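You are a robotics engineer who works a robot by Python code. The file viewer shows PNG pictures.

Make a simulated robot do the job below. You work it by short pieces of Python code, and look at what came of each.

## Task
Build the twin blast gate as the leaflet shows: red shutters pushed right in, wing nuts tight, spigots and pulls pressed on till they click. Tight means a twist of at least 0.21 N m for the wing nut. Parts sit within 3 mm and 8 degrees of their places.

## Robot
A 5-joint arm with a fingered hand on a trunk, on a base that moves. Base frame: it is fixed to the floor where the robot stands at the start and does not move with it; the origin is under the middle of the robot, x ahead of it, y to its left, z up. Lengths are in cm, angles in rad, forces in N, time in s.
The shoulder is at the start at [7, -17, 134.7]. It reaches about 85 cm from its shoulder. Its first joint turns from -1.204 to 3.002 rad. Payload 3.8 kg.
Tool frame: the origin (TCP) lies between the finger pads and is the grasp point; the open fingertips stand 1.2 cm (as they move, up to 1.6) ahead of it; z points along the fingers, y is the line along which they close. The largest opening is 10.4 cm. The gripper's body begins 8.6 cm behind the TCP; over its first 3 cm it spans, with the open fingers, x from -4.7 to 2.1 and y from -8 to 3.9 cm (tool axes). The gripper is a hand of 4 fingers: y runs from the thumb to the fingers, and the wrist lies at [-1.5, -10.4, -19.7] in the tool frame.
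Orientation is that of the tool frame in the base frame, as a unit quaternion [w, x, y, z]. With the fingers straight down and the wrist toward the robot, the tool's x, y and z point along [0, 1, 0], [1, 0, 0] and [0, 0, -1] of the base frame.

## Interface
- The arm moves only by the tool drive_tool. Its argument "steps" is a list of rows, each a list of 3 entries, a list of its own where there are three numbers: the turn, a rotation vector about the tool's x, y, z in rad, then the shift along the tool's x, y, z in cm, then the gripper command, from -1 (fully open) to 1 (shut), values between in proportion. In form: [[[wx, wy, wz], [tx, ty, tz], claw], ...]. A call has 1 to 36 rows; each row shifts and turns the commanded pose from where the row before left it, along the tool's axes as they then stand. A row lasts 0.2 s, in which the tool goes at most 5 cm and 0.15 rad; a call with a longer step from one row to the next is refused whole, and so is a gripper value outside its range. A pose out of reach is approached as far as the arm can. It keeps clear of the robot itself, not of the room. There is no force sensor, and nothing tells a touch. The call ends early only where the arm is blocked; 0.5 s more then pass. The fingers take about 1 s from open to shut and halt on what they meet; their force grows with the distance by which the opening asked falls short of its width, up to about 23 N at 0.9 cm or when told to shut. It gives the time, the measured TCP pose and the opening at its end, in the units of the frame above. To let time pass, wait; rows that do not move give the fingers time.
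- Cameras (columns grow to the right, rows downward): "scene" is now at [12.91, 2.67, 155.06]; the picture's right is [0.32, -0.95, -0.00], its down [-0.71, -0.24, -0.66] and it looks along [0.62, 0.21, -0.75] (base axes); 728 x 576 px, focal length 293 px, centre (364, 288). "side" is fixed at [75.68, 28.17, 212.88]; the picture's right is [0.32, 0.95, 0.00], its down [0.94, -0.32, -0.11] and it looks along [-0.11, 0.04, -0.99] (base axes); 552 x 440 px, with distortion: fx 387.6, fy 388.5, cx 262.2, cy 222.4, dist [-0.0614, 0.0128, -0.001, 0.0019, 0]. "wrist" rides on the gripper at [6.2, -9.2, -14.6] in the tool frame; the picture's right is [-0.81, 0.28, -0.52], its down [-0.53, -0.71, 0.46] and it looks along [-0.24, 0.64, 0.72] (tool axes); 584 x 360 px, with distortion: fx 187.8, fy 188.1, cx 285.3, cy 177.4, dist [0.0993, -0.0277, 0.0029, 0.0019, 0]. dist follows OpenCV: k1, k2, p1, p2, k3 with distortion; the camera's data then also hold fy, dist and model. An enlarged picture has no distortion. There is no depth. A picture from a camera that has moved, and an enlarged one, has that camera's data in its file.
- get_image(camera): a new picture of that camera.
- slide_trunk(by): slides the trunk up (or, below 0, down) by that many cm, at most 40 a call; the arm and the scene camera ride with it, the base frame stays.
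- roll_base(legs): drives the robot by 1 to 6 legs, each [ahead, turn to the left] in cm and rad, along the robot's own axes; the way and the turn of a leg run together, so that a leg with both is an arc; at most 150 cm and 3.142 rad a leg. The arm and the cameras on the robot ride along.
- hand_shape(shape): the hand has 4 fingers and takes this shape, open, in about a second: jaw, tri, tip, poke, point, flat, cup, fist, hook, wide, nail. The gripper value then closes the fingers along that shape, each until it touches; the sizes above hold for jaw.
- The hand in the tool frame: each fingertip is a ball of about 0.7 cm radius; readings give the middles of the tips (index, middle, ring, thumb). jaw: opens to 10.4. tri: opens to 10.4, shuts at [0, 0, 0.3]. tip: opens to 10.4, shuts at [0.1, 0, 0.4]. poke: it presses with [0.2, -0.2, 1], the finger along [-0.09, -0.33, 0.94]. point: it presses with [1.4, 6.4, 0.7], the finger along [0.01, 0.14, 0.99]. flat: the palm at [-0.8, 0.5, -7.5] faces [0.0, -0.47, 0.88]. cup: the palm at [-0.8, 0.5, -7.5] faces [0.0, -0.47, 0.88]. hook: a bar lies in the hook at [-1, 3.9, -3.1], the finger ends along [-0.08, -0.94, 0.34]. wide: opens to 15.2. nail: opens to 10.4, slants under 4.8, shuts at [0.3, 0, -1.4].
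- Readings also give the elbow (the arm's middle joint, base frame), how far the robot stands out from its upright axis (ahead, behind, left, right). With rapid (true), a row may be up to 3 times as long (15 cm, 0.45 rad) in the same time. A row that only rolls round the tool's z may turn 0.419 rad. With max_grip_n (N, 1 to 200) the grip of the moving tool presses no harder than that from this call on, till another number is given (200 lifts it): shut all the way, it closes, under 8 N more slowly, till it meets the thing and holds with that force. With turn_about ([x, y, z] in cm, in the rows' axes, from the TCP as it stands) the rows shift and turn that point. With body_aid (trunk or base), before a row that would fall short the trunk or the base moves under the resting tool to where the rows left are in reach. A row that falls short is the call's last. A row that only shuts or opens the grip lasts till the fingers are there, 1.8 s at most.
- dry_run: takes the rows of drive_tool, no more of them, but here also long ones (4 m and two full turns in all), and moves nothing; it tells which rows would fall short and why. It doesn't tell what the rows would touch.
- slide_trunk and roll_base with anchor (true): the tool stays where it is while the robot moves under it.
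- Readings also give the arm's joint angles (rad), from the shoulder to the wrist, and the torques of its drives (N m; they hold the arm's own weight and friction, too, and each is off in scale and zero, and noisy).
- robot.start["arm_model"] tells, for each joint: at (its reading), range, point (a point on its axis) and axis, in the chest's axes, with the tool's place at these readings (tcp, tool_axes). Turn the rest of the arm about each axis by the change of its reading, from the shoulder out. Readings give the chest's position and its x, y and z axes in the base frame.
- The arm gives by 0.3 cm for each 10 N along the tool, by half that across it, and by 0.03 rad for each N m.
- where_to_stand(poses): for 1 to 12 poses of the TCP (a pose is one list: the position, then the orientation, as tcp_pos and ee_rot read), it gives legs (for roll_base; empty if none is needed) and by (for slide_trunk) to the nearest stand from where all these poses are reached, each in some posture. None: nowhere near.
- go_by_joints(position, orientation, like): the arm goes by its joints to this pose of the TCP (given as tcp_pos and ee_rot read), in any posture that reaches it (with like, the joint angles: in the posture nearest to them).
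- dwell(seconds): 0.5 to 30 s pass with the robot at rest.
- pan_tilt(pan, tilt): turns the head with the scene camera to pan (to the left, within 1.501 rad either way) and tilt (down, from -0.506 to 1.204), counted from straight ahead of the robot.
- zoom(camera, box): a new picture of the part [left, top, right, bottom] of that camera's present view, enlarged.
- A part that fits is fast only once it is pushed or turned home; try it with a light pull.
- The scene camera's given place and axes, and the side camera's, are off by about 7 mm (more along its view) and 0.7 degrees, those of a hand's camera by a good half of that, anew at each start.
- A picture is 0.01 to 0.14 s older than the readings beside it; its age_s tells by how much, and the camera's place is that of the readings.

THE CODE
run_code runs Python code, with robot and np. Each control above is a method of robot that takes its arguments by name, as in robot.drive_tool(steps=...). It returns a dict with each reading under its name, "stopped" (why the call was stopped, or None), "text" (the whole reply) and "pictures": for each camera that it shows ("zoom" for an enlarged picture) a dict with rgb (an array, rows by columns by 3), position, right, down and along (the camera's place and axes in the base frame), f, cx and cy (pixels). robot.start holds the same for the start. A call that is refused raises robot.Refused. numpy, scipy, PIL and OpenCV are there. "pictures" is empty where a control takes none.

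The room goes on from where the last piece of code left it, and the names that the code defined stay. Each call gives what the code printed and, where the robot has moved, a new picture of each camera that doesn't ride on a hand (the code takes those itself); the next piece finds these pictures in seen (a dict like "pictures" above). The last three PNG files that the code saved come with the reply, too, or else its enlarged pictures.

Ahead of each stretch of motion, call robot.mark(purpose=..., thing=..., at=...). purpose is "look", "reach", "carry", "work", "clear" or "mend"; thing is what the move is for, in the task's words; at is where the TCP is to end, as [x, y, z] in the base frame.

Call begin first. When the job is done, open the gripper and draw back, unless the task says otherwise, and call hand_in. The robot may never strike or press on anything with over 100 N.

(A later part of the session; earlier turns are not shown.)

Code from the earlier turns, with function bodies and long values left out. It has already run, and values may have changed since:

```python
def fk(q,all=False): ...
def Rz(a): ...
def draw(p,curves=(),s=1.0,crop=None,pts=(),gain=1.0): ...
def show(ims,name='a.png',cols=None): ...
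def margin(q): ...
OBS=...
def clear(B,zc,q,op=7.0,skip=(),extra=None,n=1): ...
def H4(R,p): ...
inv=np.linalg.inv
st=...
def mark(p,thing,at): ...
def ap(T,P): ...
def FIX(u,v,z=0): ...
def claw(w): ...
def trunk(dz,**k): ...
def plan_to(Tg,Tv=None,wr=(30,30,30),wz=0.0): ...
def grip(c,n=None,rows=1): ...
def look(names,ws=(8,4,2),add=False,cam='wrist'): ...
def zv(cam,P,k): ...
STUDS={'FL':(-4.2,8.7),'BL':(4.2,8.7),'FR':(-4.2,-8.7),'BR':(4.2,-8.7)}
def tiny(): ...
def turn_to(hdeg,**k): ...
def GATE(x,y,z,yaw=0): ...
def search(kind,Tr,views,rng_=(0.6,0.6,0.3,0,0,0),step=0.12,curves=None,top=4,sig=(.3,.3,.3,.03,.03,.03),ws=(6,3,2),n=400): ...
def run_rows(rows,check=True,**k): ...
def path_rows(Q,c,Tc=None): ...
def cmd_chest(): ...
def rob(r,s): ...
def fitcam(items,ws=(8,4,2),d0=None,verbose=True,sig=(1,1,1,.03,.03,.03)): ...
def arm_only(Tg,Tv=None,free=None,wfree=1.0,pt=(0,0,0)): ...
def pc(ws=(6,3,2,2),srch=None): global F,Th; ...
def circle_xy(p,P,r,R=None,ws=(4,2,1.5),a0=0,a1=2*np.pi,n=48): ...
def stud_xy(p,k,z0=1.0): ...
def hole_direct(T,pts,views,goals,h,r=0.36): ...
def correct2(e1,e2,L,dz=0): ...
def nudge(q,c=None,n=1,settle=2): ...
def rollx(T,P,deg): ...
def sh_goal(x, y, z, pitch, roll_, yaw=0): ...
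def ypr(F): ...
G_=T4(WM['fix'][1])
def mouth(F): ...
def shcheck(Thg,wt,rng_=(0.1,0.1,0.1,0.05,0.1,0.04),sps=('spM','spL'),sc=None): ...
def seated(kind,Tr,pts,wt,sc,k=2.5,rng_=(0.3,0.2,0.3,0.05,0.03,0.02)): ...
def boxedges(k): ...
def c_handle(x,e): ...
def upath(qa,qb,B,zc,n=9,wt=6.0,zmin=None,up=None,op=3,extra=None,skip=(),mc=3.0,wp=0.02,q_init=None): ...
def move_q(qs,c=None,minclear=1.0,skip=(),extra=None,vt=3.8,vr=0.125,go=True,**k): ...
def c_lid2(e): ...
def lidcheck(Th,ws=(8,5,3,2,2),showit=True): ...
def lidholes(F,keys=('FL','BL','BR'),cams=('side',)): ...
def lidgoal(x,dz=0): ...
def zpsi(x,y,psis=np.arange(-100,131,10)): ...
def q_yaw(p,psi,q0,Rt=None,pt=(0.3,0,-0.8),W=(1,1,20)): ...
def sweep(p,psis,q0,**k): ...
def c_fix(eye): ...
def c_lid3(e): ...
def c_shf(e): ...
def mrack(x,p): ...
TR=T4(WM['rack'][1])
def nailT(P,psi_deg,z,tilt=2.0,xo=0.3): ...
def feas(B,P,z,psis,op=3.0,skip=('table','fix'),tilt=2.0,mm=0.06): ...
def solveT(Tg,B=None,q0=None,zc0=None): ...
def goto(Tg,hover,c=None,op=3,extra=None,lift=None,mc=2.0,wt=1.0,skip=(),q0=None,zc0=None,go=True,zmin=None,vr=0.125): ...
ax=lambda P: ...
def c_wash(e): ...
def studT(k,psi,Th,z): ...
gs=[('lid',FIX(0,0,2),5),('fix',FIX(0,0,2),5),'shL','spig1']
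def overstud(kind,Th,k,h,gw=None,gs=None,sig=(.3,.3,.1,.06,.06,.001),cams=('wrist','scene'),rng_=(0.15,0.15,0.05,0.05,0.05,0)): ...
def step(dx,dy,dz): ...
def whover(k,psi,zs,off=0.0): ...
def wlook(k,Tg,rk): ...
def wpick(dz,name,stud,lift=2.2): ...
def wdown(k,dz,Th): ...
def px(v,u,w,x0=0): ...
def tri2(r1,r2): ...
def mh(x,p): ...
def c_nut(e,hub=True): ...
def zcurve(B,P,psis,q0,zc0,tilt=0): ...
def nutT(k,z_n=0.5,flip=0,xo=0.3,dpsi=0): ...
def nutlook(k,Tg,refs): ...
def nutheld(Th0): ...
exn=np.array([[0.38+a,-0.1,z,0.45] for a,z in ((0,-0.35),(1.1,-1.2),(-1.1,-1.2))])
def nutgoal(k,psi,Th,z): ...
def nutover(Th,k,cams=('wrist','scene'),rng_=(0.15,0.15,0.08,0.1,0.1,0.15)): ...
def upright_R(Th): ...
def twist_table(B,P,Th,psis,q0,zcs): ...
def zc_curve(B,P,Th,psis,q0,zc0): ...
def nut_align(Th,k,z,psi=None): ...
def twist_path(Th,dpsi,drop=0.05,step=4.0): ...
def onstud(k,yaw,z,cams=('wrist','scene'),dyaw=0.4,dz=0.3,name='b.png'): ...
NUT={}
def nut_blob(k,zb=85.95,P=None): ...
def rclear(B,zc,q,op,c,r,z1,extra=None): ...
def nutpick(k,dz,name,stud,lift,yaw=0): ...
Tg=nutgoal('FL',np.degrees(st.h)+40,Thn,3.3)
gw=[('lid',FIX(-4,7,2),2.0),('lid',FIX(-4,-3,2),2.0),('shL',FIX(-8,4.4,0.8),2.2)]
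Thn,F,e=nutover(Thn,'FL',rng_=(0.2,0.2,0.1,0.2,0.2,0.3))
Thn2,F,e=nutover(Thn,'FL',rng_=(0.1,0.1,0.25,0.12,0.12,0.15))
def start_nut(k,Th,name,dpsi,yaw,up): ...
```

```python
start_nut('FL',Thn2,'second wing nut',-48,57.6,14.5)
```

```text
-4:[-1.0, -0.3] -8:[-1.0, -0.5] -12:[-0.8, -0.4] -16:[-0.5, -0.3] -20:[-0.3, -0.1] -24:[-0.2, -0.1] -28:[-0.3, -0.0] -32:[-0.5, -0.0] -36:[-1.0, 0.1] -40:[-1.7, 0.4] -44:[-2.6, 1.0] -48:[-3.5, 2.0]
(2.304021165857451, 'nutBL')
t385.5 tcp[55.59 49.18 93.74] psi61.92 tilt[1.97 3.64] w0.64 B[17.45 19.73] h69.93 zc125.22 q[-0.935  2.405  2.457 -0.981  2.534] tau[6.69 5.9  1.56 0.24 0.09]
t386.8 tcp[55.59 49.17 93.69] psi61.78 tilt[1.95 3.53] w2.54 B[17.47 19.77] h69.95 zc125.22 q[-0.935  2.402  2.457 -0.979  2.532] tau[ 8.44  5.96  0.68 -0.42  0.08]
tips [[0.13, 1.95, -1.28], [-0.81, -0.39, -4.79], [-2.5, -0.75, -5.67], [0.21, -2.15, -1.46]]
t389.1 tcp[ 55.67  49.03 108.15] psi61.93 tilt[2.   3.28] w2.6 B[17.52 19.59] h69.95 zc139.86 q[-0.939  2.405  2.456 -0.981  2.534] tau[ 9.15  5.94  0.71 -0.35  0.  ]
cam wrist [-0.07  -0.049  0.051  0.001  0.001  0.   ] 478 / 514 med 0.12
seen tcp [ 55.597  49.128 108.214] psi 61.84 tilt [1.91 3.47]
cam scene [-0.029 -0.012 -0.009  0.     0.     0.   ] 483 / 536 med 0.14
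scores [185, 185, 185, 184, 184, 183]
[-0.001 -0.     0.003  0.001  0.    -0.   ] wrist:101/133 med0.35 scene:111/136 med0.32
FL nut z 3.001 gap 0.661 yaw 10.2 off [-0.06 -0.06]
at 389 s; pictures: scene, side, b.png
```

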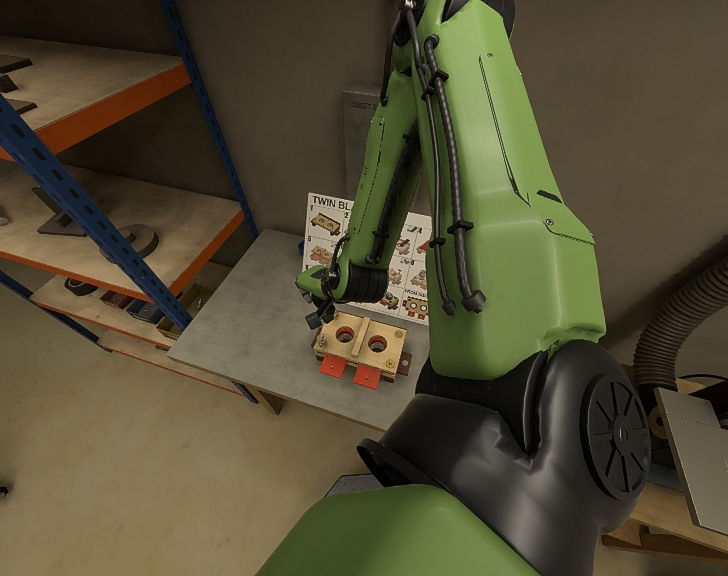

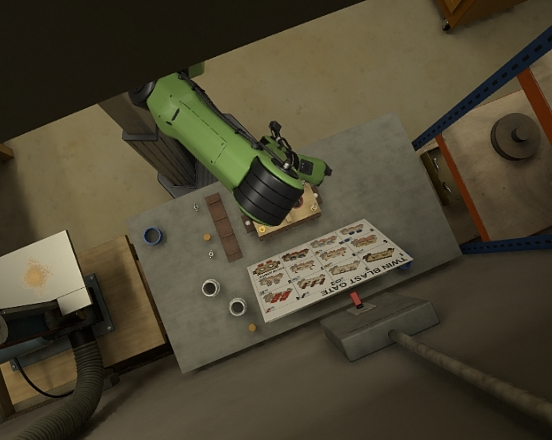

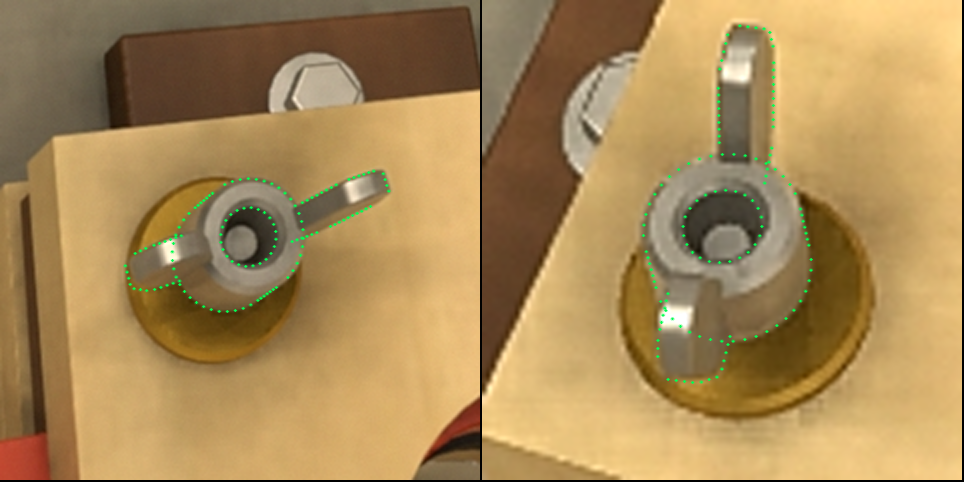

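```python
def onstud(k,yaw,z,cams=('wrist','scene'),dyaw=0.4,dz=0.3,name='b.png'):
    Tr=GATE(*STUDS[k],z,np.radians(yaw)); vs=[zv(c,ap(Tr,[0,0,0.8]),6) for c in cams]
    T,C=search('nut',Tr,vs,(0,0,dz,0,0,dyaw),sig=(.001,.001,.3,.001,.001,.5),top=6,n=400); F=inv(G_)@T; ya=np.degrees(np.arctan2(F[1,0],F[0,0]))
    print(k,'nut z',F[2,3].round(3),'gap',(F[2,3]-2.34).round(3),'yaw',ya.round(1))
    show([draw(v,c,gain=1.5,crop=(ap(Tr,[0,0,0.6]),120 if v['cam']=='wrist' else 50),s=2 if v['cam']=='wrist' else 4.8) for v,c in zip(vs,C)],name); return F[2,3],ya
NUT['FL']=onstud('FL',10,2.85); onstud('BL',-36,2.8,cams=('wrist',))
Tn=nutT('nut2'); mark('reach','third wing nut',Tn[:3,3])
turn_to(51,op=2.6)
goto(Tn,3.2,op=2.6,mc=2.5,wt=1.0,q0=[-0.99,1.26,1.77,-0.02,1.03],zc0=136.5)
dd=nutlook('nut2',Tn,[('rack',ap(TR,[4,0,0]),2.2),('rack',ap(TR,[-6,0,0]),2.5),('lid',FIX(0,-6,2),3)])
```

```text
scores [180, 179, 178, 177, 177, 177]
[-0.     0.     0.001  0.    -0.    -0.001] wrist:102/134 med0.33 scene:114/144 med0.53
FL nut z 2.837 gap 0.497 yaw 10.3
scores [11, 11, 11, 11, 11, 11]
[-0.     0.     0.002 -0.    -0.    -0.009] wrist:19/149 med0.85
BL nut z 2.929 gap 0.589 yaw -23.1
base clear 4.9 legR [17.52 19.59  0.89]
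t390.7 tcp[ 63.1   34.93 108.24] psi42.66 tilt[1.98 3.38] w2.6 B[17.48 19.64] h50.66 zc139.87 q[-0.935  2.403  2.456 -0.979  2.532] tau[ 8.4   6.42  0.51 -0.42  0.09]
goal q [-0.991  1.298  1.793 -0.031  1.048] zc 136.18 travel 139.9 margin 0.16
[ 65.  33. 107.] psi 44 tilt 2 (13.2, 'stud3') | [ 67.  31. 105.] psi 47 tilt 1 (11.5, 'stud3') | [ 68.  29. 103.] psi 50 tilt 1 (10.0, 'stud3') | [ 68.  27. 100.] psi 53 tilt 1 (8.6, 'stud3') | [69. 24. 98.] psi 57 tilt 1 (7.5, 'fix') | [68. 21. 95.] psi 61 tilt 1 (6.9, 'leaf') | [68. 18. 92.] psi 64 tilt 0 (5.3, 'rib4') | [67. 14. 90.] psi 68 tilt 0 (2.7, 'nut2') | 
rows 14 off 0.03 share 0.4 clear 2.7 nut2
t394.1 tcp[66.85 13.96 89.53] psi68.32 tilt[-0.    0.58] w2.6 B[17.49 19.59] h50.69 zc139.89 q[-0.99   1.297  1.791 -0.028  1.045] tau[ 0.12 10.07  1.35  0.21  0.13]
t394.8 tcp[66.92 13.9  89.07] psi68.32 tilt[-0.    0.58] w2.6 B[17.35 19.65] h50.69 zc139.42 q[-0.99   1.297  1.791 -0.028  1.045] tau[ 0.98 10.57  1.42  0.21  0.12]
cam wrist [-0.011 -0.187 -0.115 -0.002 -0.001  0.   ] 351 / 476 med 0.22
seen tcp [66.804 13.957 89.137] psi 68.22 tilt [-0.05  0.52]
scores [54, 54, 54, 54]
[ 0. -0.  0.  0. -0. -0.] wrist:76/151 med0.63
nut seen vs model [-0.031 -0.05   0.   ] -0.8 goal-seen [ 0.015 -0.047 -3.247] reading z 89.07 [[0.13, 1.95, -1.28], [0.21, -2.15, -1.46]]
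at 395 s; pictures: scene, side, b.png, a.png
```

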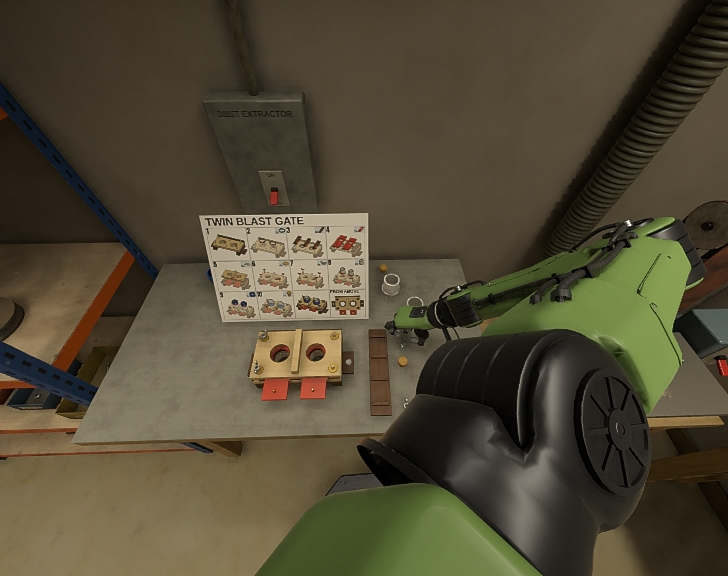

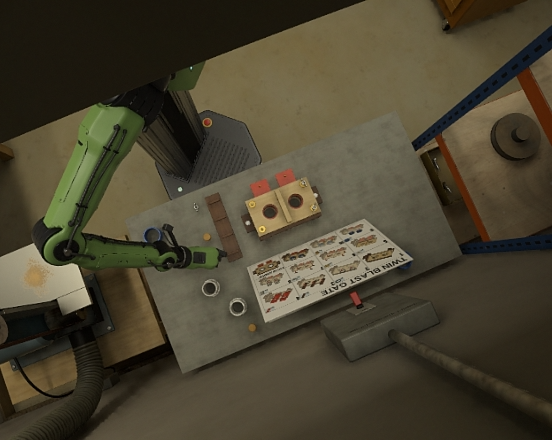

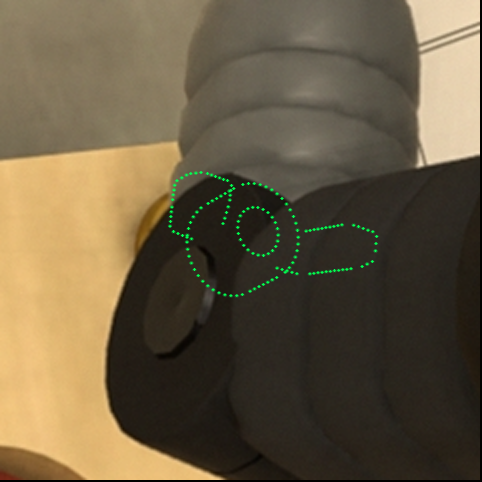

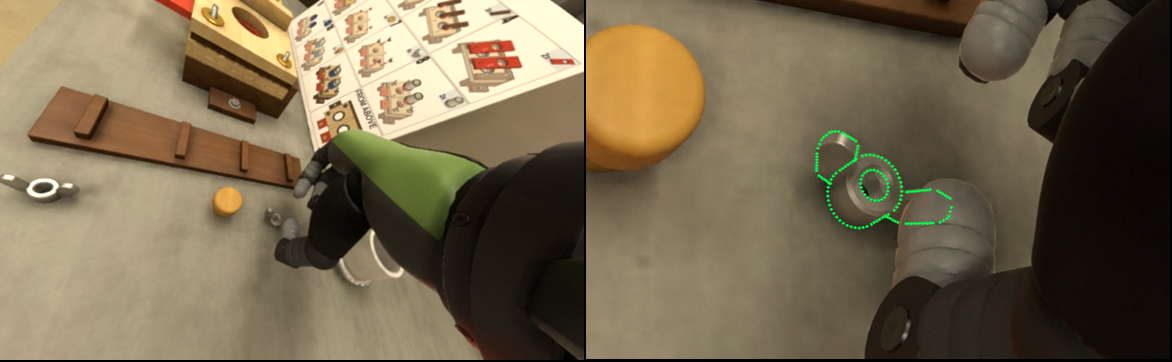

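```python
Thn=nutpick('nut2',-3.25,'third wing nut','BR',3.4)
import shutil; shutil.copy('a.png','b.png')
assert 0.5<st.w<0.95
Thn=H4(np.diag([-1,1,-1.]),[0.36,-0.12,0.12])
Tg=nutgoal('BR',np.degrees(st.h)+45,Thn,3.3)
goto(Tg,0.6,op=1,extra=exn,mc=2.6,wt=1.5,q0=[-0.88,2.05,2.0,0.1,1.3],zc0=129)
gw=[('lid',FIX(-2,-6,2),2.0),('lid',FIX(-3,5,2),3),('shR',FIX(-8,-4.3,0.8),3)]
Thn,F,e=nutover(Thn,'BR',rng_=(0.2,0.2,0.1,0.2,0.2,0.3))
```

```text
t395.8 tcp[66.75 14.01 85.89] psi68.32 tilt[-0.03  0.47] w2.6 B[17.27 19.58] h50.69 zc136.05 q[-0.991  1.3    1.794 -0.031  1.047] tau[0.71 8.86 0.79 0.31 0.01]
t398.1 tcp[66.77 13.98 85.89] psi68.32 tilt[-0.03  0.47] w0.63 B[17.28 19.56] h50.68 zc136.05 q[-0.991  1.3    1.794 -0.031  1.047] tau[0.44 9.15 1.81 0.22 0.04]
tips [[0.42, 0.87, -1.26], [-0.75, -0.21, -5.7], [-2.49, -0.53, -6.49], [0.23, -1.35, -1.5]]
t399.2 tcp[66.7  14.02 89.32] psi68.32 tilt[-0.03  0.47] w0.59 B[17.38 19.68] h50.69 zc139.39 q[-0.991  1.299  1.794 -0.031  1.045] tau[0.65 9.98 1.57 0.2  0.12]
[[0.42, 0.87, -1.26], [0.23, -1.35, -1.5]]
scores [52, 51, 42, 41, 37, 36, 35, 35]
[ 0.002  0.003 -0.012 -0.003  0.001  0.   ] wrist:72/154 med0.55
in tool [ 0.194 -0.224  0.001] world tilt [-2.5  1.9] vs guess [-1.4 -2.9 -1.3]
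goal q [-0.847  2.029  2.082 -0.017  1.408] zc 129.21 travel 139.4 margin 0.31
[67. 16. 91.] psi 72 tilt 0 (4.3, 'rib4') | [67. 19. 93.] psi 76 tilt 0 (5.2, 'rib4') | [67. 21. 95.] psi 80 tilt 0 (7.0, 'rib4') | [67. 24. 96.] psi 83 tilt 0 (6.6, 'fix') | [67. 26. 98.] psi 87 tilt 0 (6.5, 'stud3') | [ 66.  28. 100.] psi 90 tilt 0 (7.0, 'stud3') | [ 66.  31. 102.] psi 93 tilt 0 (8.2, 'stud3') | [ 65.  32. 105.] psi 95 tilt 0 (10.2, 'stud3') | 
rows 12 off 0.09 share 0.4 clear 3.8 pull1
t402.0 tcp[ 65.26  32.43 104.6 ] psi95.62 tilt[-0.01  0.11] w0.59 B[17.4  19.61] h50.69 zc139.41 q[-0.846  2.026  2.08  -0.016  1.407] tau[7.57 8.77 0.01 0.21 0.04]
t403.7 tcp[65.12 32.52 94.94] psi95.62 tilt[-0.01  0.11] w0.56 B[17.42 19.58] h50.69 zc129.83 q[-0.845  2.028  2.08  -0.014  1.41 ] tau[ 7.25  9.28  0.57 -0.02  0.02]
cam wrist [ 0.075 -0.048  0.004  0.    -0.003  0.002] 549 / 590 med 0.17
seen tcp [65.214 32.541 95.071] psi 95.53 tilt [0.09 0.13]
cam scene [-0.031 -0.04   0.022 -0.001  0.    -0.   ] 607 / 658 med 0.18
scores [134, 134, 134, 132, 132, 126]
[-0.022 -0.017  0.019 -0.001  0.013  0.01 ] wrist:73/151 med0.59 scene:92/140 med0.57
error at the tip [ 0.312 -0.077  0.836] tilt [-3.  -2.8] yaw 2.8 in tool [ 0.169 -0.257  0.032] tips [[0.32, 0.9, -1.32], [0.31, -1.41, -1.4]]
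at 404 s; pictures: scene, side, b.png, a.png
```

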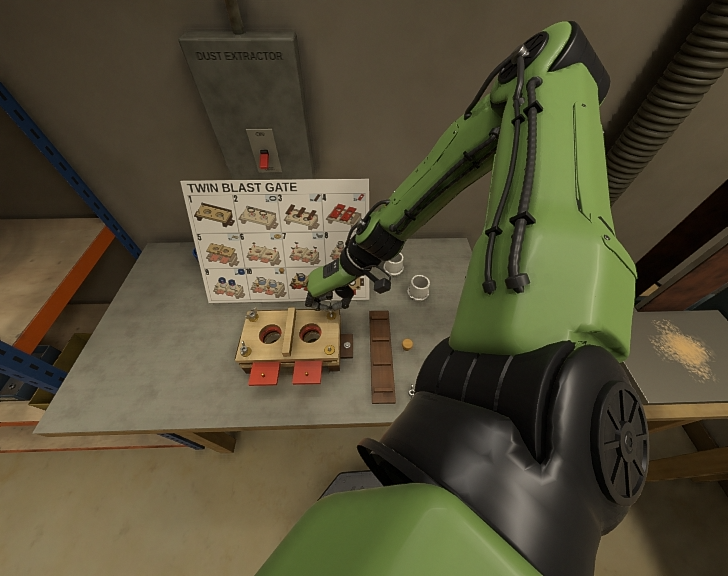

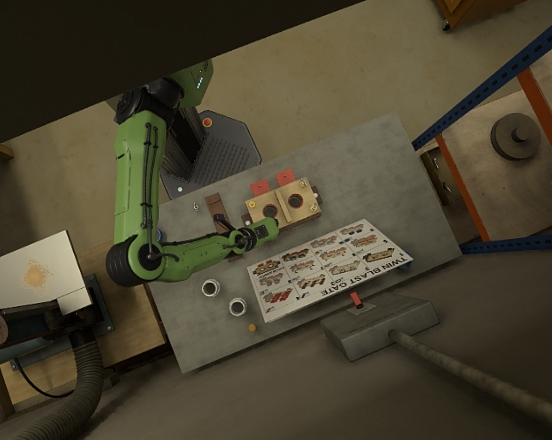

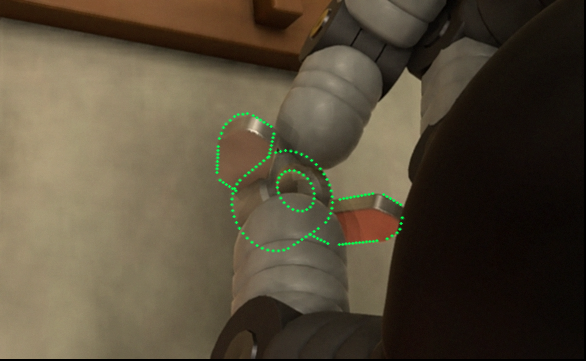

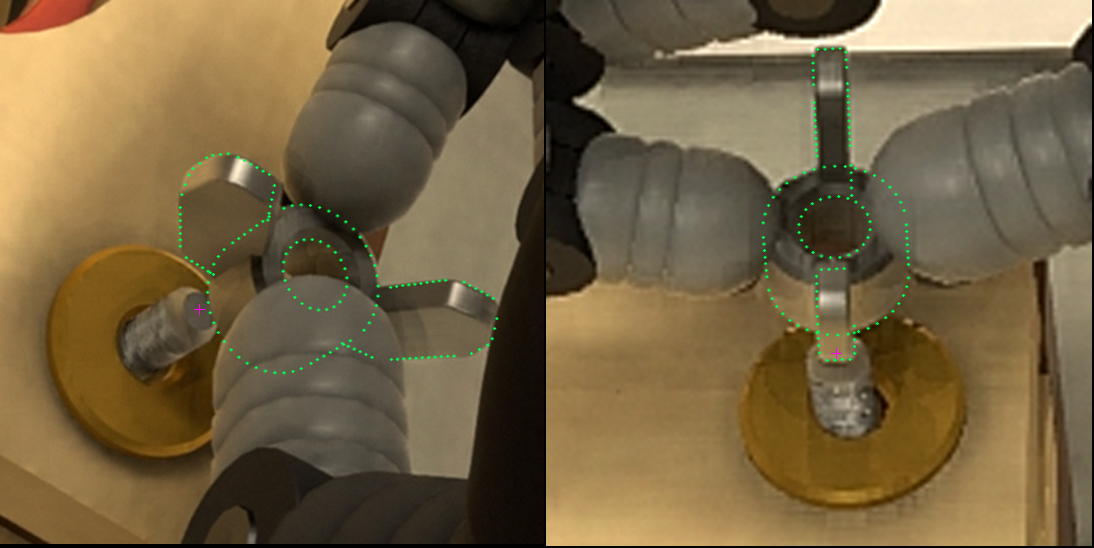

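```python
step(-0.85*e[0],-0.85*e[1],-e[2]+0.25)
Thn,F,e=nutover(Thn,'BR',rng_=(0.1,0.1,0.1,0.1,0.1,0.1))
```

```text
dq [ 0.001  0.001  0.01  -0.009  0.001] trunk -0.62 err (np.float64(0.0), array([0., 0., 0.]))
t404.4 tcp[64.9  32.31 94.85] psi95.62 tilt[-0.01  0.23] w0.56 B[17.46 19.56] h50.69 zc129.83 q[-0.845  2.026  2.091 -0.026  1.408] tau[6.59 8.72 0.1  0.08 0.02]
t405.2 tcp[64.98 32.39 94.35] psi95.62 tilt[-0.01  0.23] w0.56 B[17.37 19.54] h50.69 zc129.15 q[-0.845  2.026  2.091 -0.026  1.407] tau[ 7.51  9.78 -0.35  0.11  0.05]
cam wrist [-0.038 -0.052  0.087 -0.    -0.002  0.002] 552 / 579 med 0.15
seen tcp [64.883 32.45  94.343] psi 95.5 tilt [0.21 0.2 ]
cam scene [-0.03  -0.029 -0.002 -0.001  0.    -0.   ] 584 / 649 med 0.17
scores [141, 141, 141, 141, 140, 136]
[ 0.007 -0.001 -0.002 -0.002 -0.005 -0.001] wrist:73/151 med0.67 scene:99/140 med0.37
error at the tip [-0.004 -0.127  0.086] tilt [-3.4 -3.1] yaw 2.2 in tool [ 0.148 -0.239  0.054] tips [[0.32, 0.9, -1.32], [0.31, -1.41, -1.4]]
at 405 s; pictures: scene, side, a.png
```

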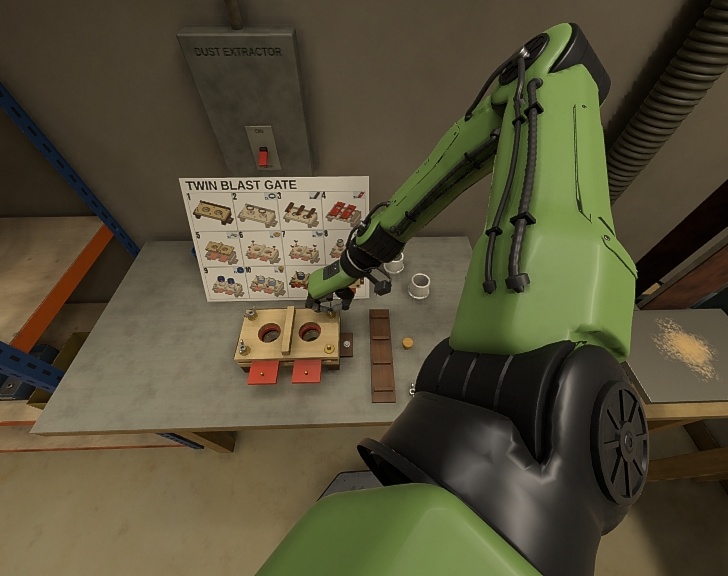

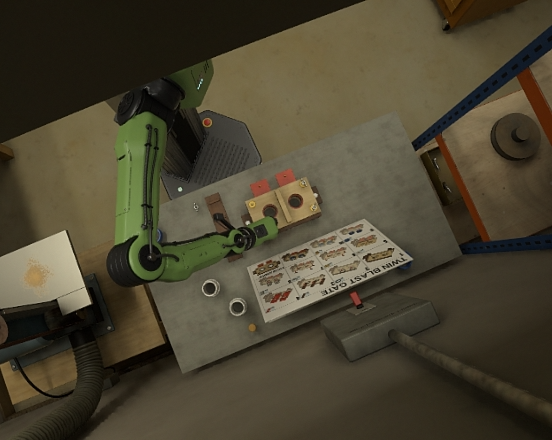

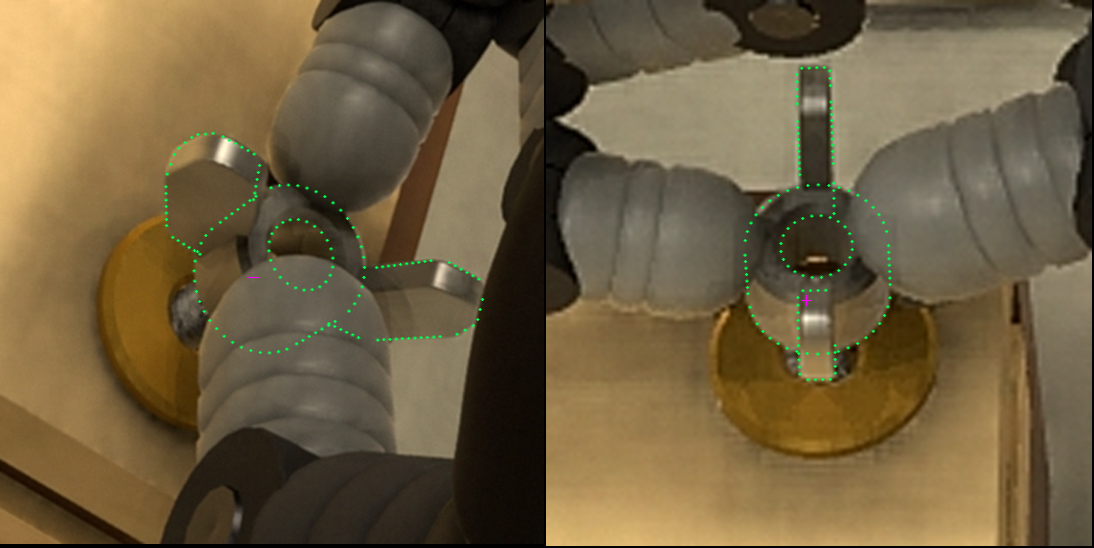

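```python
step(0.02,0.12,-0.63)
Thn2,F,e=nutover(Thn,'BR',rng_=(0.15,0.15,0.25,0.1,0.1,0.1))
Q=twist_path(Thn2,-48,drop=0.0)
```

```text
dq [0.003 0.005 0.001 0.    0.005] trunk -0.77 err (np.float64(0.0), array([ 0., -0.,  0.]))
t405.8 tcp[64.75 32.48 94.5 ] psi95.62 tilt[-0.01  0.23] w0.56 B[17.37 19.63] h50.69 zc129.36 q[-0.843  2.03   2.096 -0.03   1.41 ] tau[ 6.93  8.59  0.22  0.15 -0.04]
t406.5 tcp[64.82 32.61 93.82] psi95.62 tilt[-0.01  0.23] w0.54 B[17.45 19.58] h50.68 zc128.5 q[-0.841  2.033  2.094 -0.028  1.415] tau[6.87 9.37 0.57 0.32 0.08]
cam wrist [ 0.046 -0.187  0.044 -0.    -0.002  0.004] 547 / 574 med 0.17
seen tcp [64.87  32.62  93.834] psi 95.5 tilt [0.17 0.2 ]
cam scene [-0.071 -0.052 -0.025 -0.     0.    -0.   ] 587 / 650 med 0.19
scores [122, 122, 122, 121, 120, 120]
[-0.009  0.002  0.007  0.001  0.007  0.   ] wrist:65/153 med0.72 scene:88/140 med0.48
error at the tip [ 0.043  0.002 -0.568] tilt [-0.9  0.2] yaw 5.4 in tool [ 0.1   -0.282  0.199] tips [[0.32, 0.9, -1.32], [0.2, -1.49, -1.49]]
-4:[-1.5, 1.1] -8:[-2.9, 2.8] -12:[-3.7, 5.8] -16:[-3.6, 9.2] -20:[-1.2, 11.8]! -24:[-0.1, 15.5]! -28:[0.6, 18.3]! -32:[1.3, 21.0]! -36:[2.9, 24.2]! -40:[5.1, 27.3]! -44:[7.6, 30.1]! -48:[10.3, 32.6]!
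at 407 s; pictures: scene, side, a.png
```

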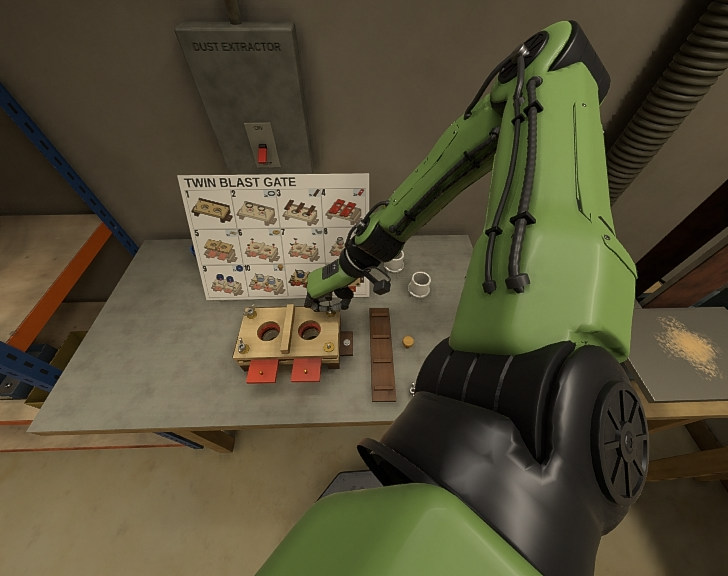

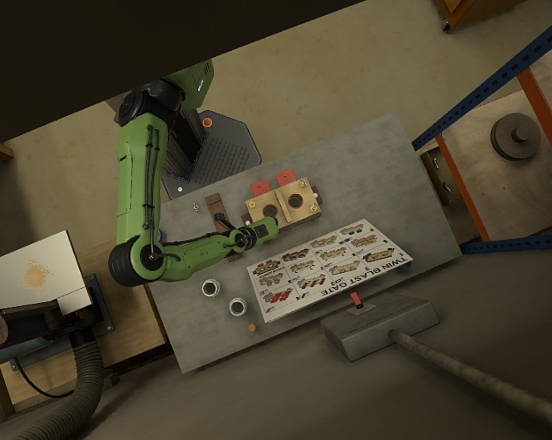

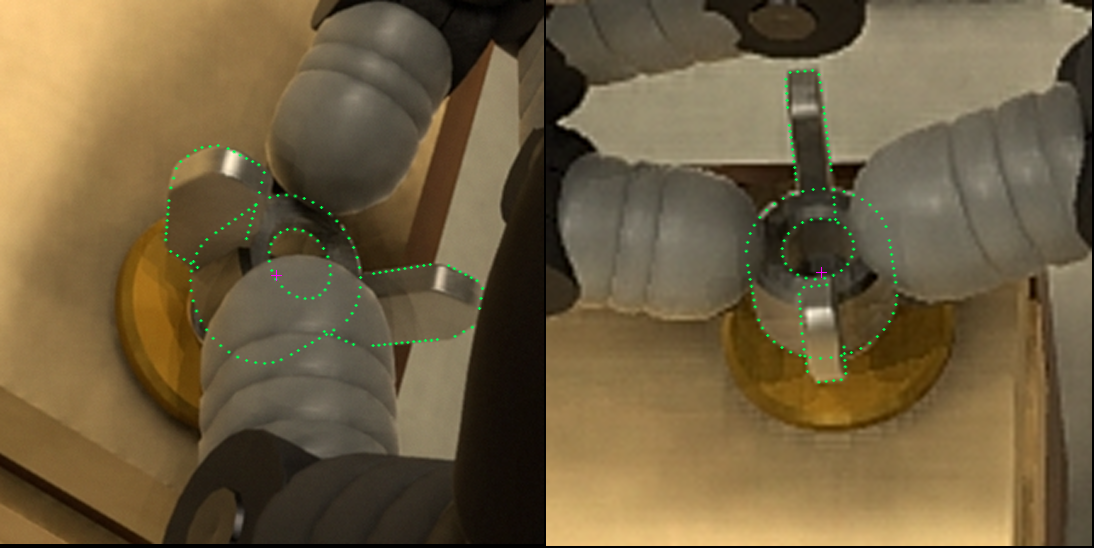

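```python
s=open('lib24.py').read().replace("W=(1,1,20)):","W=(1,1,20),Wz=30):").replace("Wv=np.r_[30,30,30,W]","Wv=np.r_[30,30,Wz,W]"); exec(s); open('lib24.py','w').write(s)
def twist_path(Th,dpsi,drop=0.0,step=4.0,Wz=0.3):
    Tm=fk(st.q); pt=ap(Th,[0,0,0.7]); p0=ap(Tm,pt); psi0=np.degrees(np.arctan2(Tm[1,1],Tm[0,1])); Rt=Rz(-np.radians(psi0))@Tm[:3,:3]
    n=int(abs(dpsi)/step); Q=[st.q]; info=[]
    for i in range(1,n+1):
        q,t,ep,ey=q_yaw(p0-[0,0,drop*min(1,3*i/n)],np.radians(psi0+dpsi*i/n),Q[-1],Rt=Rt,pt=pt,Wz=Wz); Q.append(q); info.append(f"{dpsi*i/n:.0f}:{np.linalg.norm(t):.1f}/{ap(fk(q),pt)[2]-p0[2]:.2f}"+('!' if abs(ey)>1 else ''))
    print(' '.join(info)); return np.array(Q)
for Wz in (0.15,0.3): Q=twist_path(Thn2,-48,Wz=Wz)
tiny()
```

```text
-4:0.4/-0.09 -8:0.6/-0.14 -12:0.8/-0.14 -16:0.7/-0.09 -20:0.4/-0.03 -24:0.1/0.01 -28:0.6/0.04 -32:1.0/0.05 -36:1.3/0.06 -40:1.3/0.05 -44:1.0/0.03 -48:0.4/0.01
-4:1.0/-0.05 -8:1.5/-0.10 -12:1.6/-0.07 -16:1.2/-0.04 -20:0.5/-0.01 -24:0.2/0.00 -28:0.8/0.01 -32:1.2/0.02 -36:1.4/0.02 -40:1.4/0.01 -44:1.0/0.01 -48:0.4/0.00
at 407 s; pictures: t.png
```

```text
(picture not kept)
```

```python
start_nut('BR',Thn2,'third wing nut',-48,5.4,10.5)
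for dp in (-20,-26,-32):
    Tn=nutT('nut1',dpsi=dp)
    try: q,zc=solveT(Tn,q0=[-1.1,0.9,2.15,-0.3,0.6],zc0=137); print('nut1',dp,round(zc,1),q.round(2),round(float(margin(q)),3),clear(st.B,zc,q,2.3,('table','legR','nut1'),n=2))
    except Exception: print(dp,'no')
```

```text
-4:1.0/-0.05 -8:1.5/-0.10 -12:1.6/-0.07 -16:1.2/-0.04 -20:0.5/-0.01 -24:0.2/0.00 -28:0.8/0.01 -32:1.2/0.02 -36:1.4/0.02 -40:1.4/0.01 -44:1.0/0.01 -48:0.4/0.00
(2.6212266807382676, 'rail')
t409.4 tcp[65.22 32.47 93.95] psi47.69 tilt[-0.19 -0.17] w0.45 B[17.42 19.59] h50.68 zc128.52 q[-0.958  2.241  2.349 -0.824  2.279] tau[ 7.45  6.29  0.37 -0.38  0.09]
t410.7 tcp[64.98 32.39 93.71] psi47.69 tilt[-0.34 -0.24] w2.59 B[17.44 19.62] h50.69 zc128.52 q[-0.96   2.241  2.347 -0.822  2.279] tau[ 7.92  7.4   0.76 -0.29  0.08]
tips [[0.18, 1.94, -1.41], [-0.89, -0.47, -4.83], [-2.51, -0.67, -5.62], [0.15, -2.12, -1.56]]
t412.3 tcp[ 65.    32.39 104.35] psi47.80 tilt[-0.16 -0.43] w2.59 B[17.32 19.66] h50.69 zc139.06 q[-0.96   2.238  2.347 -0.819  2.276] tau[ 7.59  6.07  0.52 -0.45  0.08]
cam wrist [-0.066  0.026  0.148  0.    -0.001  0.   ] 559 / 570 med 0.16
seen tcp [ 65.063  32.453 104.375] psi 47.75 tilt [-0.22 -0.37]
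cam scene [ 0.045 -0.03   0.037 -0.001 -0.     0.   ] 606 / 671 med 0.17
scores [173, 173, 173, 173, 173, 172]
[ 0.    -0.     0.004  0.    -0.001 -0.   ] wrist:102/142 med0.49 scene:109/145 med0.48
BR nut z 2.763 gap 0.423 yaw -34.1
nut1 -20 137.7 [-1.12  0.9   2.1  -0.26  0.6 ] 0.037 [(0.9, 'rib1'), (3.5, 'rib2')]
nut1 -26 138.9 [-1.08  0.79  2.07 -0.29  0.59] 0.076 [(1.1, 'rib1'), (3.8, 'rib2')]
nut1 -32 140.8 [-1.02  0.68  2.02 -0.32  0.57] 0.128 [(1.3, 'rib1'), (3.9, 'rib2')]
at 412 s; pictures: scene, side, b.png
```

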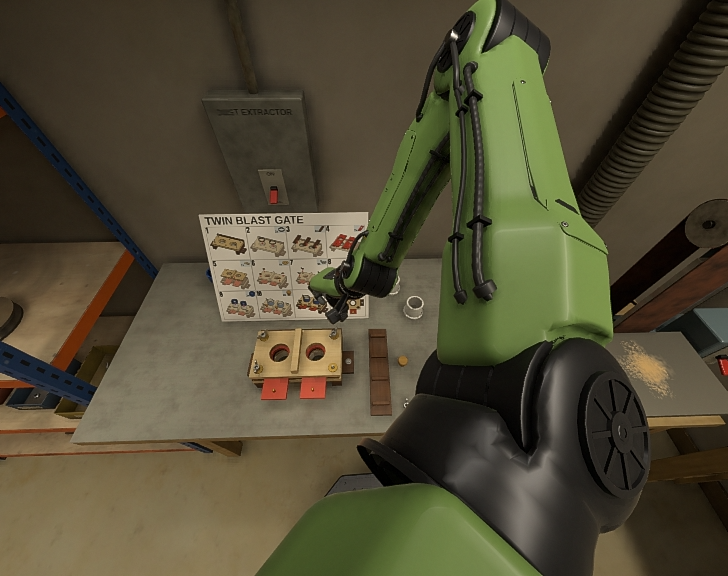

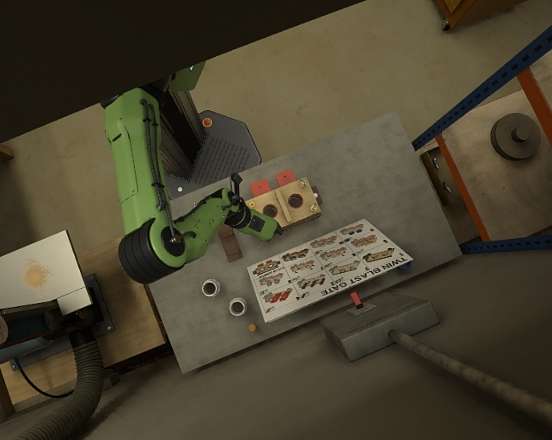

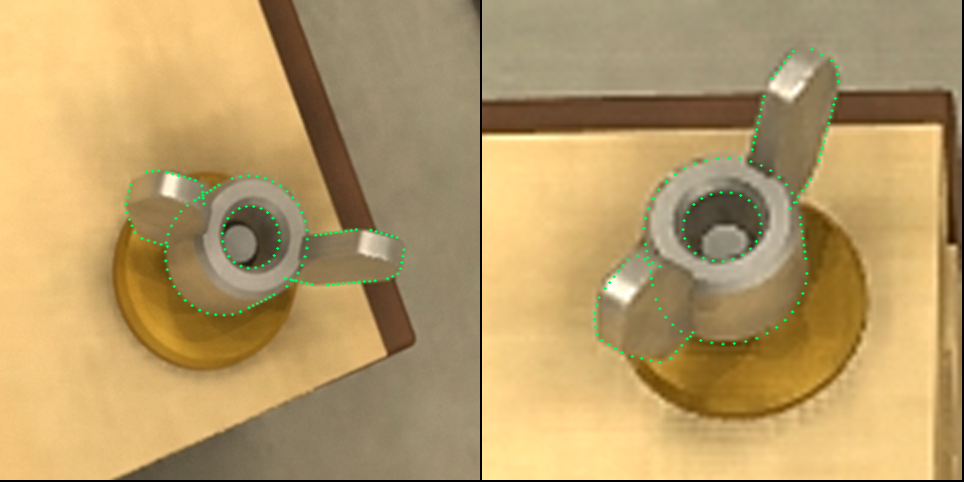

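```python
Tn=nutT('nut1',dpsi=-25); mark('reach','fourth wing nut',Tn[:3,3])
goto(Tn,3.2,op=2.6,mc=2.5,wt=1.0,q0=[-1.08,0.8,2.07,-0.29,0.59],zc0=138.7)
dd=nutlook('nut1',Tn,[('rack',ap(TR,[-8,0,0]),2.2),('rack',ap(TR,[0,0,0]),2.5),('lid',FIX(0,-6,2),3)])
```

```text
goal q [-1.083  0.812  2.076 -0.288  0.593] zc 138.68 travel 141.9 margin 0.07
[ 65.  30. 106.] psi 51 tilt 1 (10.6, 'nutBR') | [ 64.  28. 104.] psi 55 tilt 1 (8.9, 'nutBR') | [ 63.  26. 102.] psi 58 tilt 1 (7.3, 'nutBR') | [61. 24. 99.] psi 61 tilt 1 (6.7, 'nutBR') | [59. 21. 97.] psi 63 tilt 1 (7.2, 'nutBR') | [57. 19. 94.] psi 65 tilt 1 (7.3, 'rib2') | [54. 16. 92.] psi 65 tilt 0 (4.7, 'nut1') | [51. 14. 89.] psi 65 tilt 0 (2.2, 'nut1') | 
t413.3 tcp[ 65.14  32.42 107.03] psi47.65 tilt[-0.27 -0.39] w2.59 B[17.35 19.5 ] h50.69 zc141.78 q[-0.96   2.239  2.347 -0.82   2.278] tau[ 8.15  6.7   1.1  -0.39  0.09]
rows 15 off 0.0 share 0.4 clear 2.0 nut1
t416.8 tcp[50.85 13.86 88.93] psi65.76 tilt[0.12 0.56] w2.59 B[17.32 19.49] h50.69 zc141.77 q[-1.084  0.819  2.073 -0.283  0.599] tau[-3.45  5.47  3.94  0.48  0.1 ]
cam wrist [ 0.202 -0.101  0.396  0.005 -0.002 -0.005] 335 / 504 med 0.35
seen tcp [51.143 14.22  88.948] psi 65.96 tilt [0.15 0.62]
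scores [68, 68, 68, 68]
[-0.001  0.001  0.     0.     0.     0.001] wrist:85/151 med0.54
nut seen vs model [0.266 0.166 0.   ] 1.7 goal-seen [-0.279 -0.086 -3.058] reading z 88.93 [[0.18, 1.94, -1.41], [0.15, -2.12, -1.56]]
at 417 s; pictures: scene, side, a.png
```

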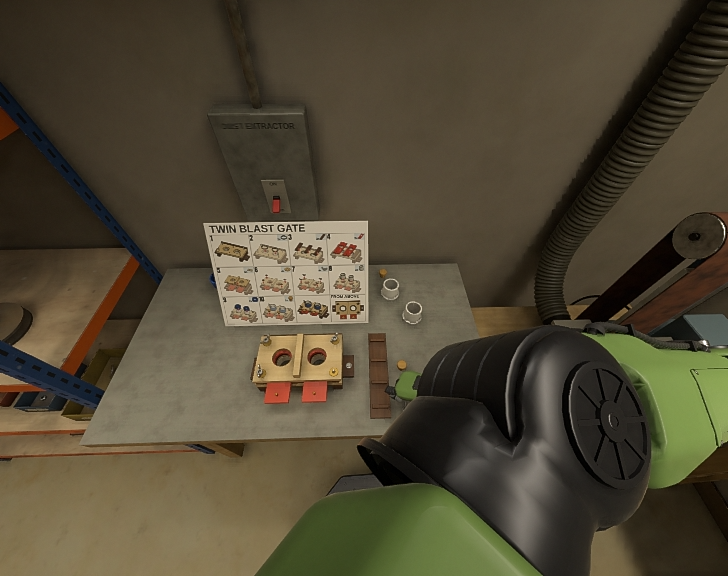

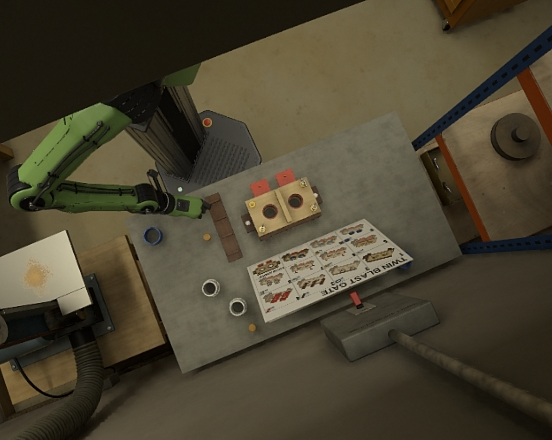

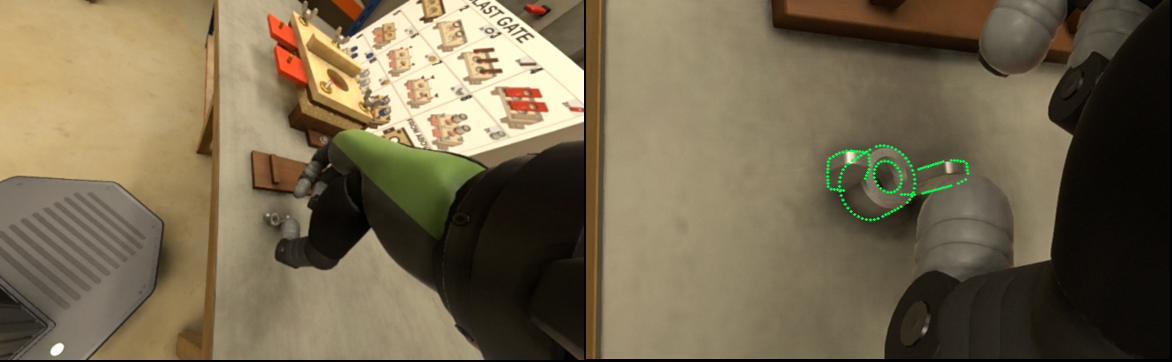

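```python
q,dz=plan_to(H4(st.Tv[:3,:3],st.Tv[:3,3]+[-0.24,0.0,-3.05]),st.Tv); nudge(q)
Thn=nutpick('nut1',dz,'fourth wing nut','FR',3.4,yaw=25)
```

```text
dq [-0.002 -0.008  0.003 -0.002 -0.008] trunk -3.05 err (np.float64(0.0), array([0., 0., 0.]))
t417.5 tcp[50.56 13.85 88.93] psi65.76 tilt[0.12 0.56] w2.59 B[17.41 19.49] h50.69 zc141.8 q[-1.086  0.812  2.075 -0.284  0.593] tau[-3.45  5.03  4.    0.39  0.04]
t418.5 tcp[50.46 14.04 85.98] psi65.76 tilt[0.12 0.56] w2.59 B[17.38 19.68] h50.69 zc138.78 q[-1.084  0.812  2.079 -0.286  0.592] tau[-3.71  4.47  3.73  0.48  0.04]
t421.0 tcp[50.43 13.99 85.97] psi65.76 tilt[0.23 0.54] w0.73 B[17.36 19.66] h50.69 zc138.78 q[-1.086  0.812  2.077 -0.284  0.592] tau[-3.65  5.01  3.07  0.18  0.09]
tips [[0.3, 0.97, -1.33], [-0.91, -0.28, -5.8], [-2.52, -0.47, -6.53], [0.29, -1.39, -1.49]]
t422.0 tcp[50.51 13.93 89.33] psi65.76 tilt[0.12 0.56] w0.69 B[17.38 19.57] h50.69 zc142.25 q[-1.084  0.808  2.073 -0.283  0.59 ] tau[-3.13  5.94  4.11  0.39  0.09]
[[0.3, 0.97, -1.33], [0.25, -1.3, -1.51]]
scores [31, 29, 27, 25, 24, 23, 23, 20]
[ 0.067  0.029 -0.063 -0.008 -0.001 -0.011] wrist:44/153 med0.62
in tool [ 0.462 -0.367 -0.427] world tilt [5.5 5.3] vs guess [-5.4  6.1  9.1]
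at 422 s; pictures: scene, side, a.png
```

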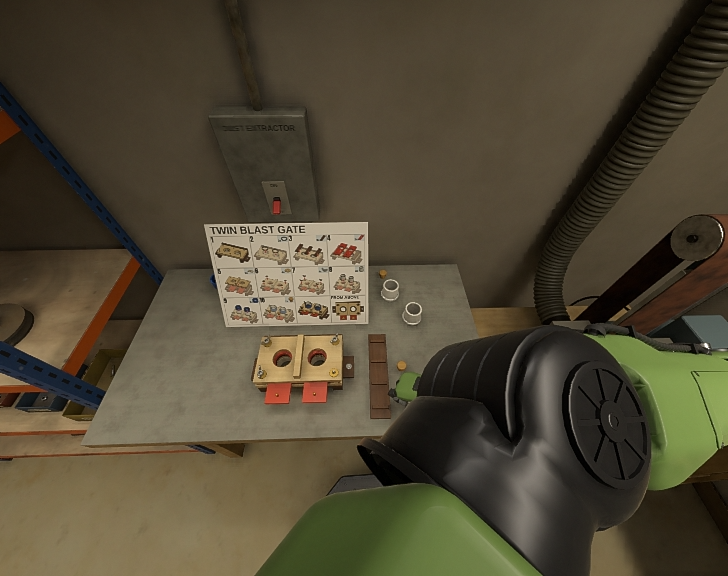

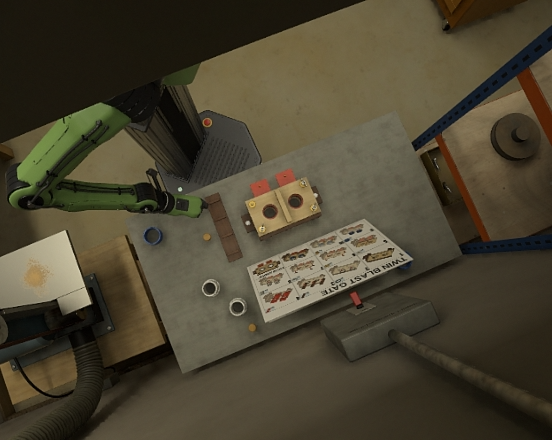

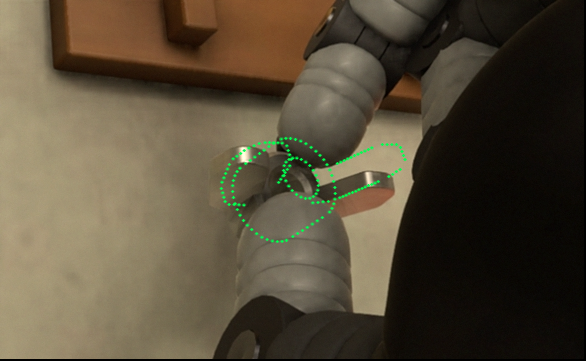

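```python
Thn=H4(np.diag([-1,1,-1.])@Rz(np.radians(20)),[0.35,-0.15,0.08])
Tg=nutgoal('FR',np.degrees(st.h)+76,Thn,3.3)
goto(Tg,0.55,op=1,extra=exn,mc=2.6,wt=1.5,q0=[-0.9,2.2,2.0,0.3,1.0],zc0=128)
gw=[('lid',FIX(-3,-6,2),2.2),('lid',FIX(-3,5,2),3),('shR',FIX(-8,-4.3,0.8),3)]
Thn,F,e=nutover(Thn,'FR',rng_=(0.2,0.2,0.1,0.2,0.2,0.3))
```

```text
goal q [-0.859  2.184  2.208  0.159  1.091] zc 127.52 travel 142.2 margin 0.29
[52. 15. 92.] psi 73 tilt 1 (5.0, 'rib1') | [54. 17. 94.] psi 81 tilt 1 (6.7, 'rib1') | [55. 19. 96.] psi 89 tilt 0 (8.2, 'rib2') | [56. 22. 98.] psi 98 tilt 0 (8.6, 'fix') | [ 56.  24. 100.] psi 105 tilt 0 (8.6, 'stud2') | [ 57.  27. 103.] psi 113 tilt 0 (9.4, 'stud2') | [ 57.  30. 106.] psi 120 tilt 0 (11.5, 'stud2') | [ 57.  32. 109.] psi 126 tilt 0 (13.5, 'sander') | 
rows 14 off 0.06 share 0.4 clear 4.0 rib1
t425.2 tcp[ 56.55  32.25 108.93] psi126.62 tilt[0.33 0.11] w0.68 B[17.45 19.59] h50.69 zc142.06 q[-0.857  2.187  2.204  0.169  1.098] tau[7.18 6.83 0.44 0.28 0.01]
t427.4 tcp[56.63 32.11 95.1 ] psi126.62 tilt[0.22 0.07] w0.69 B[17.37 19.58] h50.69 zc128.13 q[-0.86   2.183  2.204  0.166  1.093] tau[7.4  7.   0.56 0.14 0.03]
cam wrist [-0.028 -0.201 -0.042  0.001  0.     0.002] 238 / 304 med 0.22
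seen tcp [56.577 32.134 95.083] psi 126.7 tilt [0.3  0.27]
cam scene [-0.054 -0.023  0.006 -0.     0.    -0.   ] 492 / 547 med 0.19
scores [153, 152, 149, 130, 130, 130]
[ 0.004 -0.003 -0.005 -0.003 -0.004 -0.001] wrist:80/153 med0.44 scene:95/145 med0.31
error at the tip [0.168 0.052 0.671] tilt [-2.2  1.8] yaw 60.2 in tool [ 0.204 -0.21   0.209] tips [[0.3, 0.97, -1.33], [0.18, -1.34, -1.49]]
at 427 s; pictures: scene, side, a.png
```

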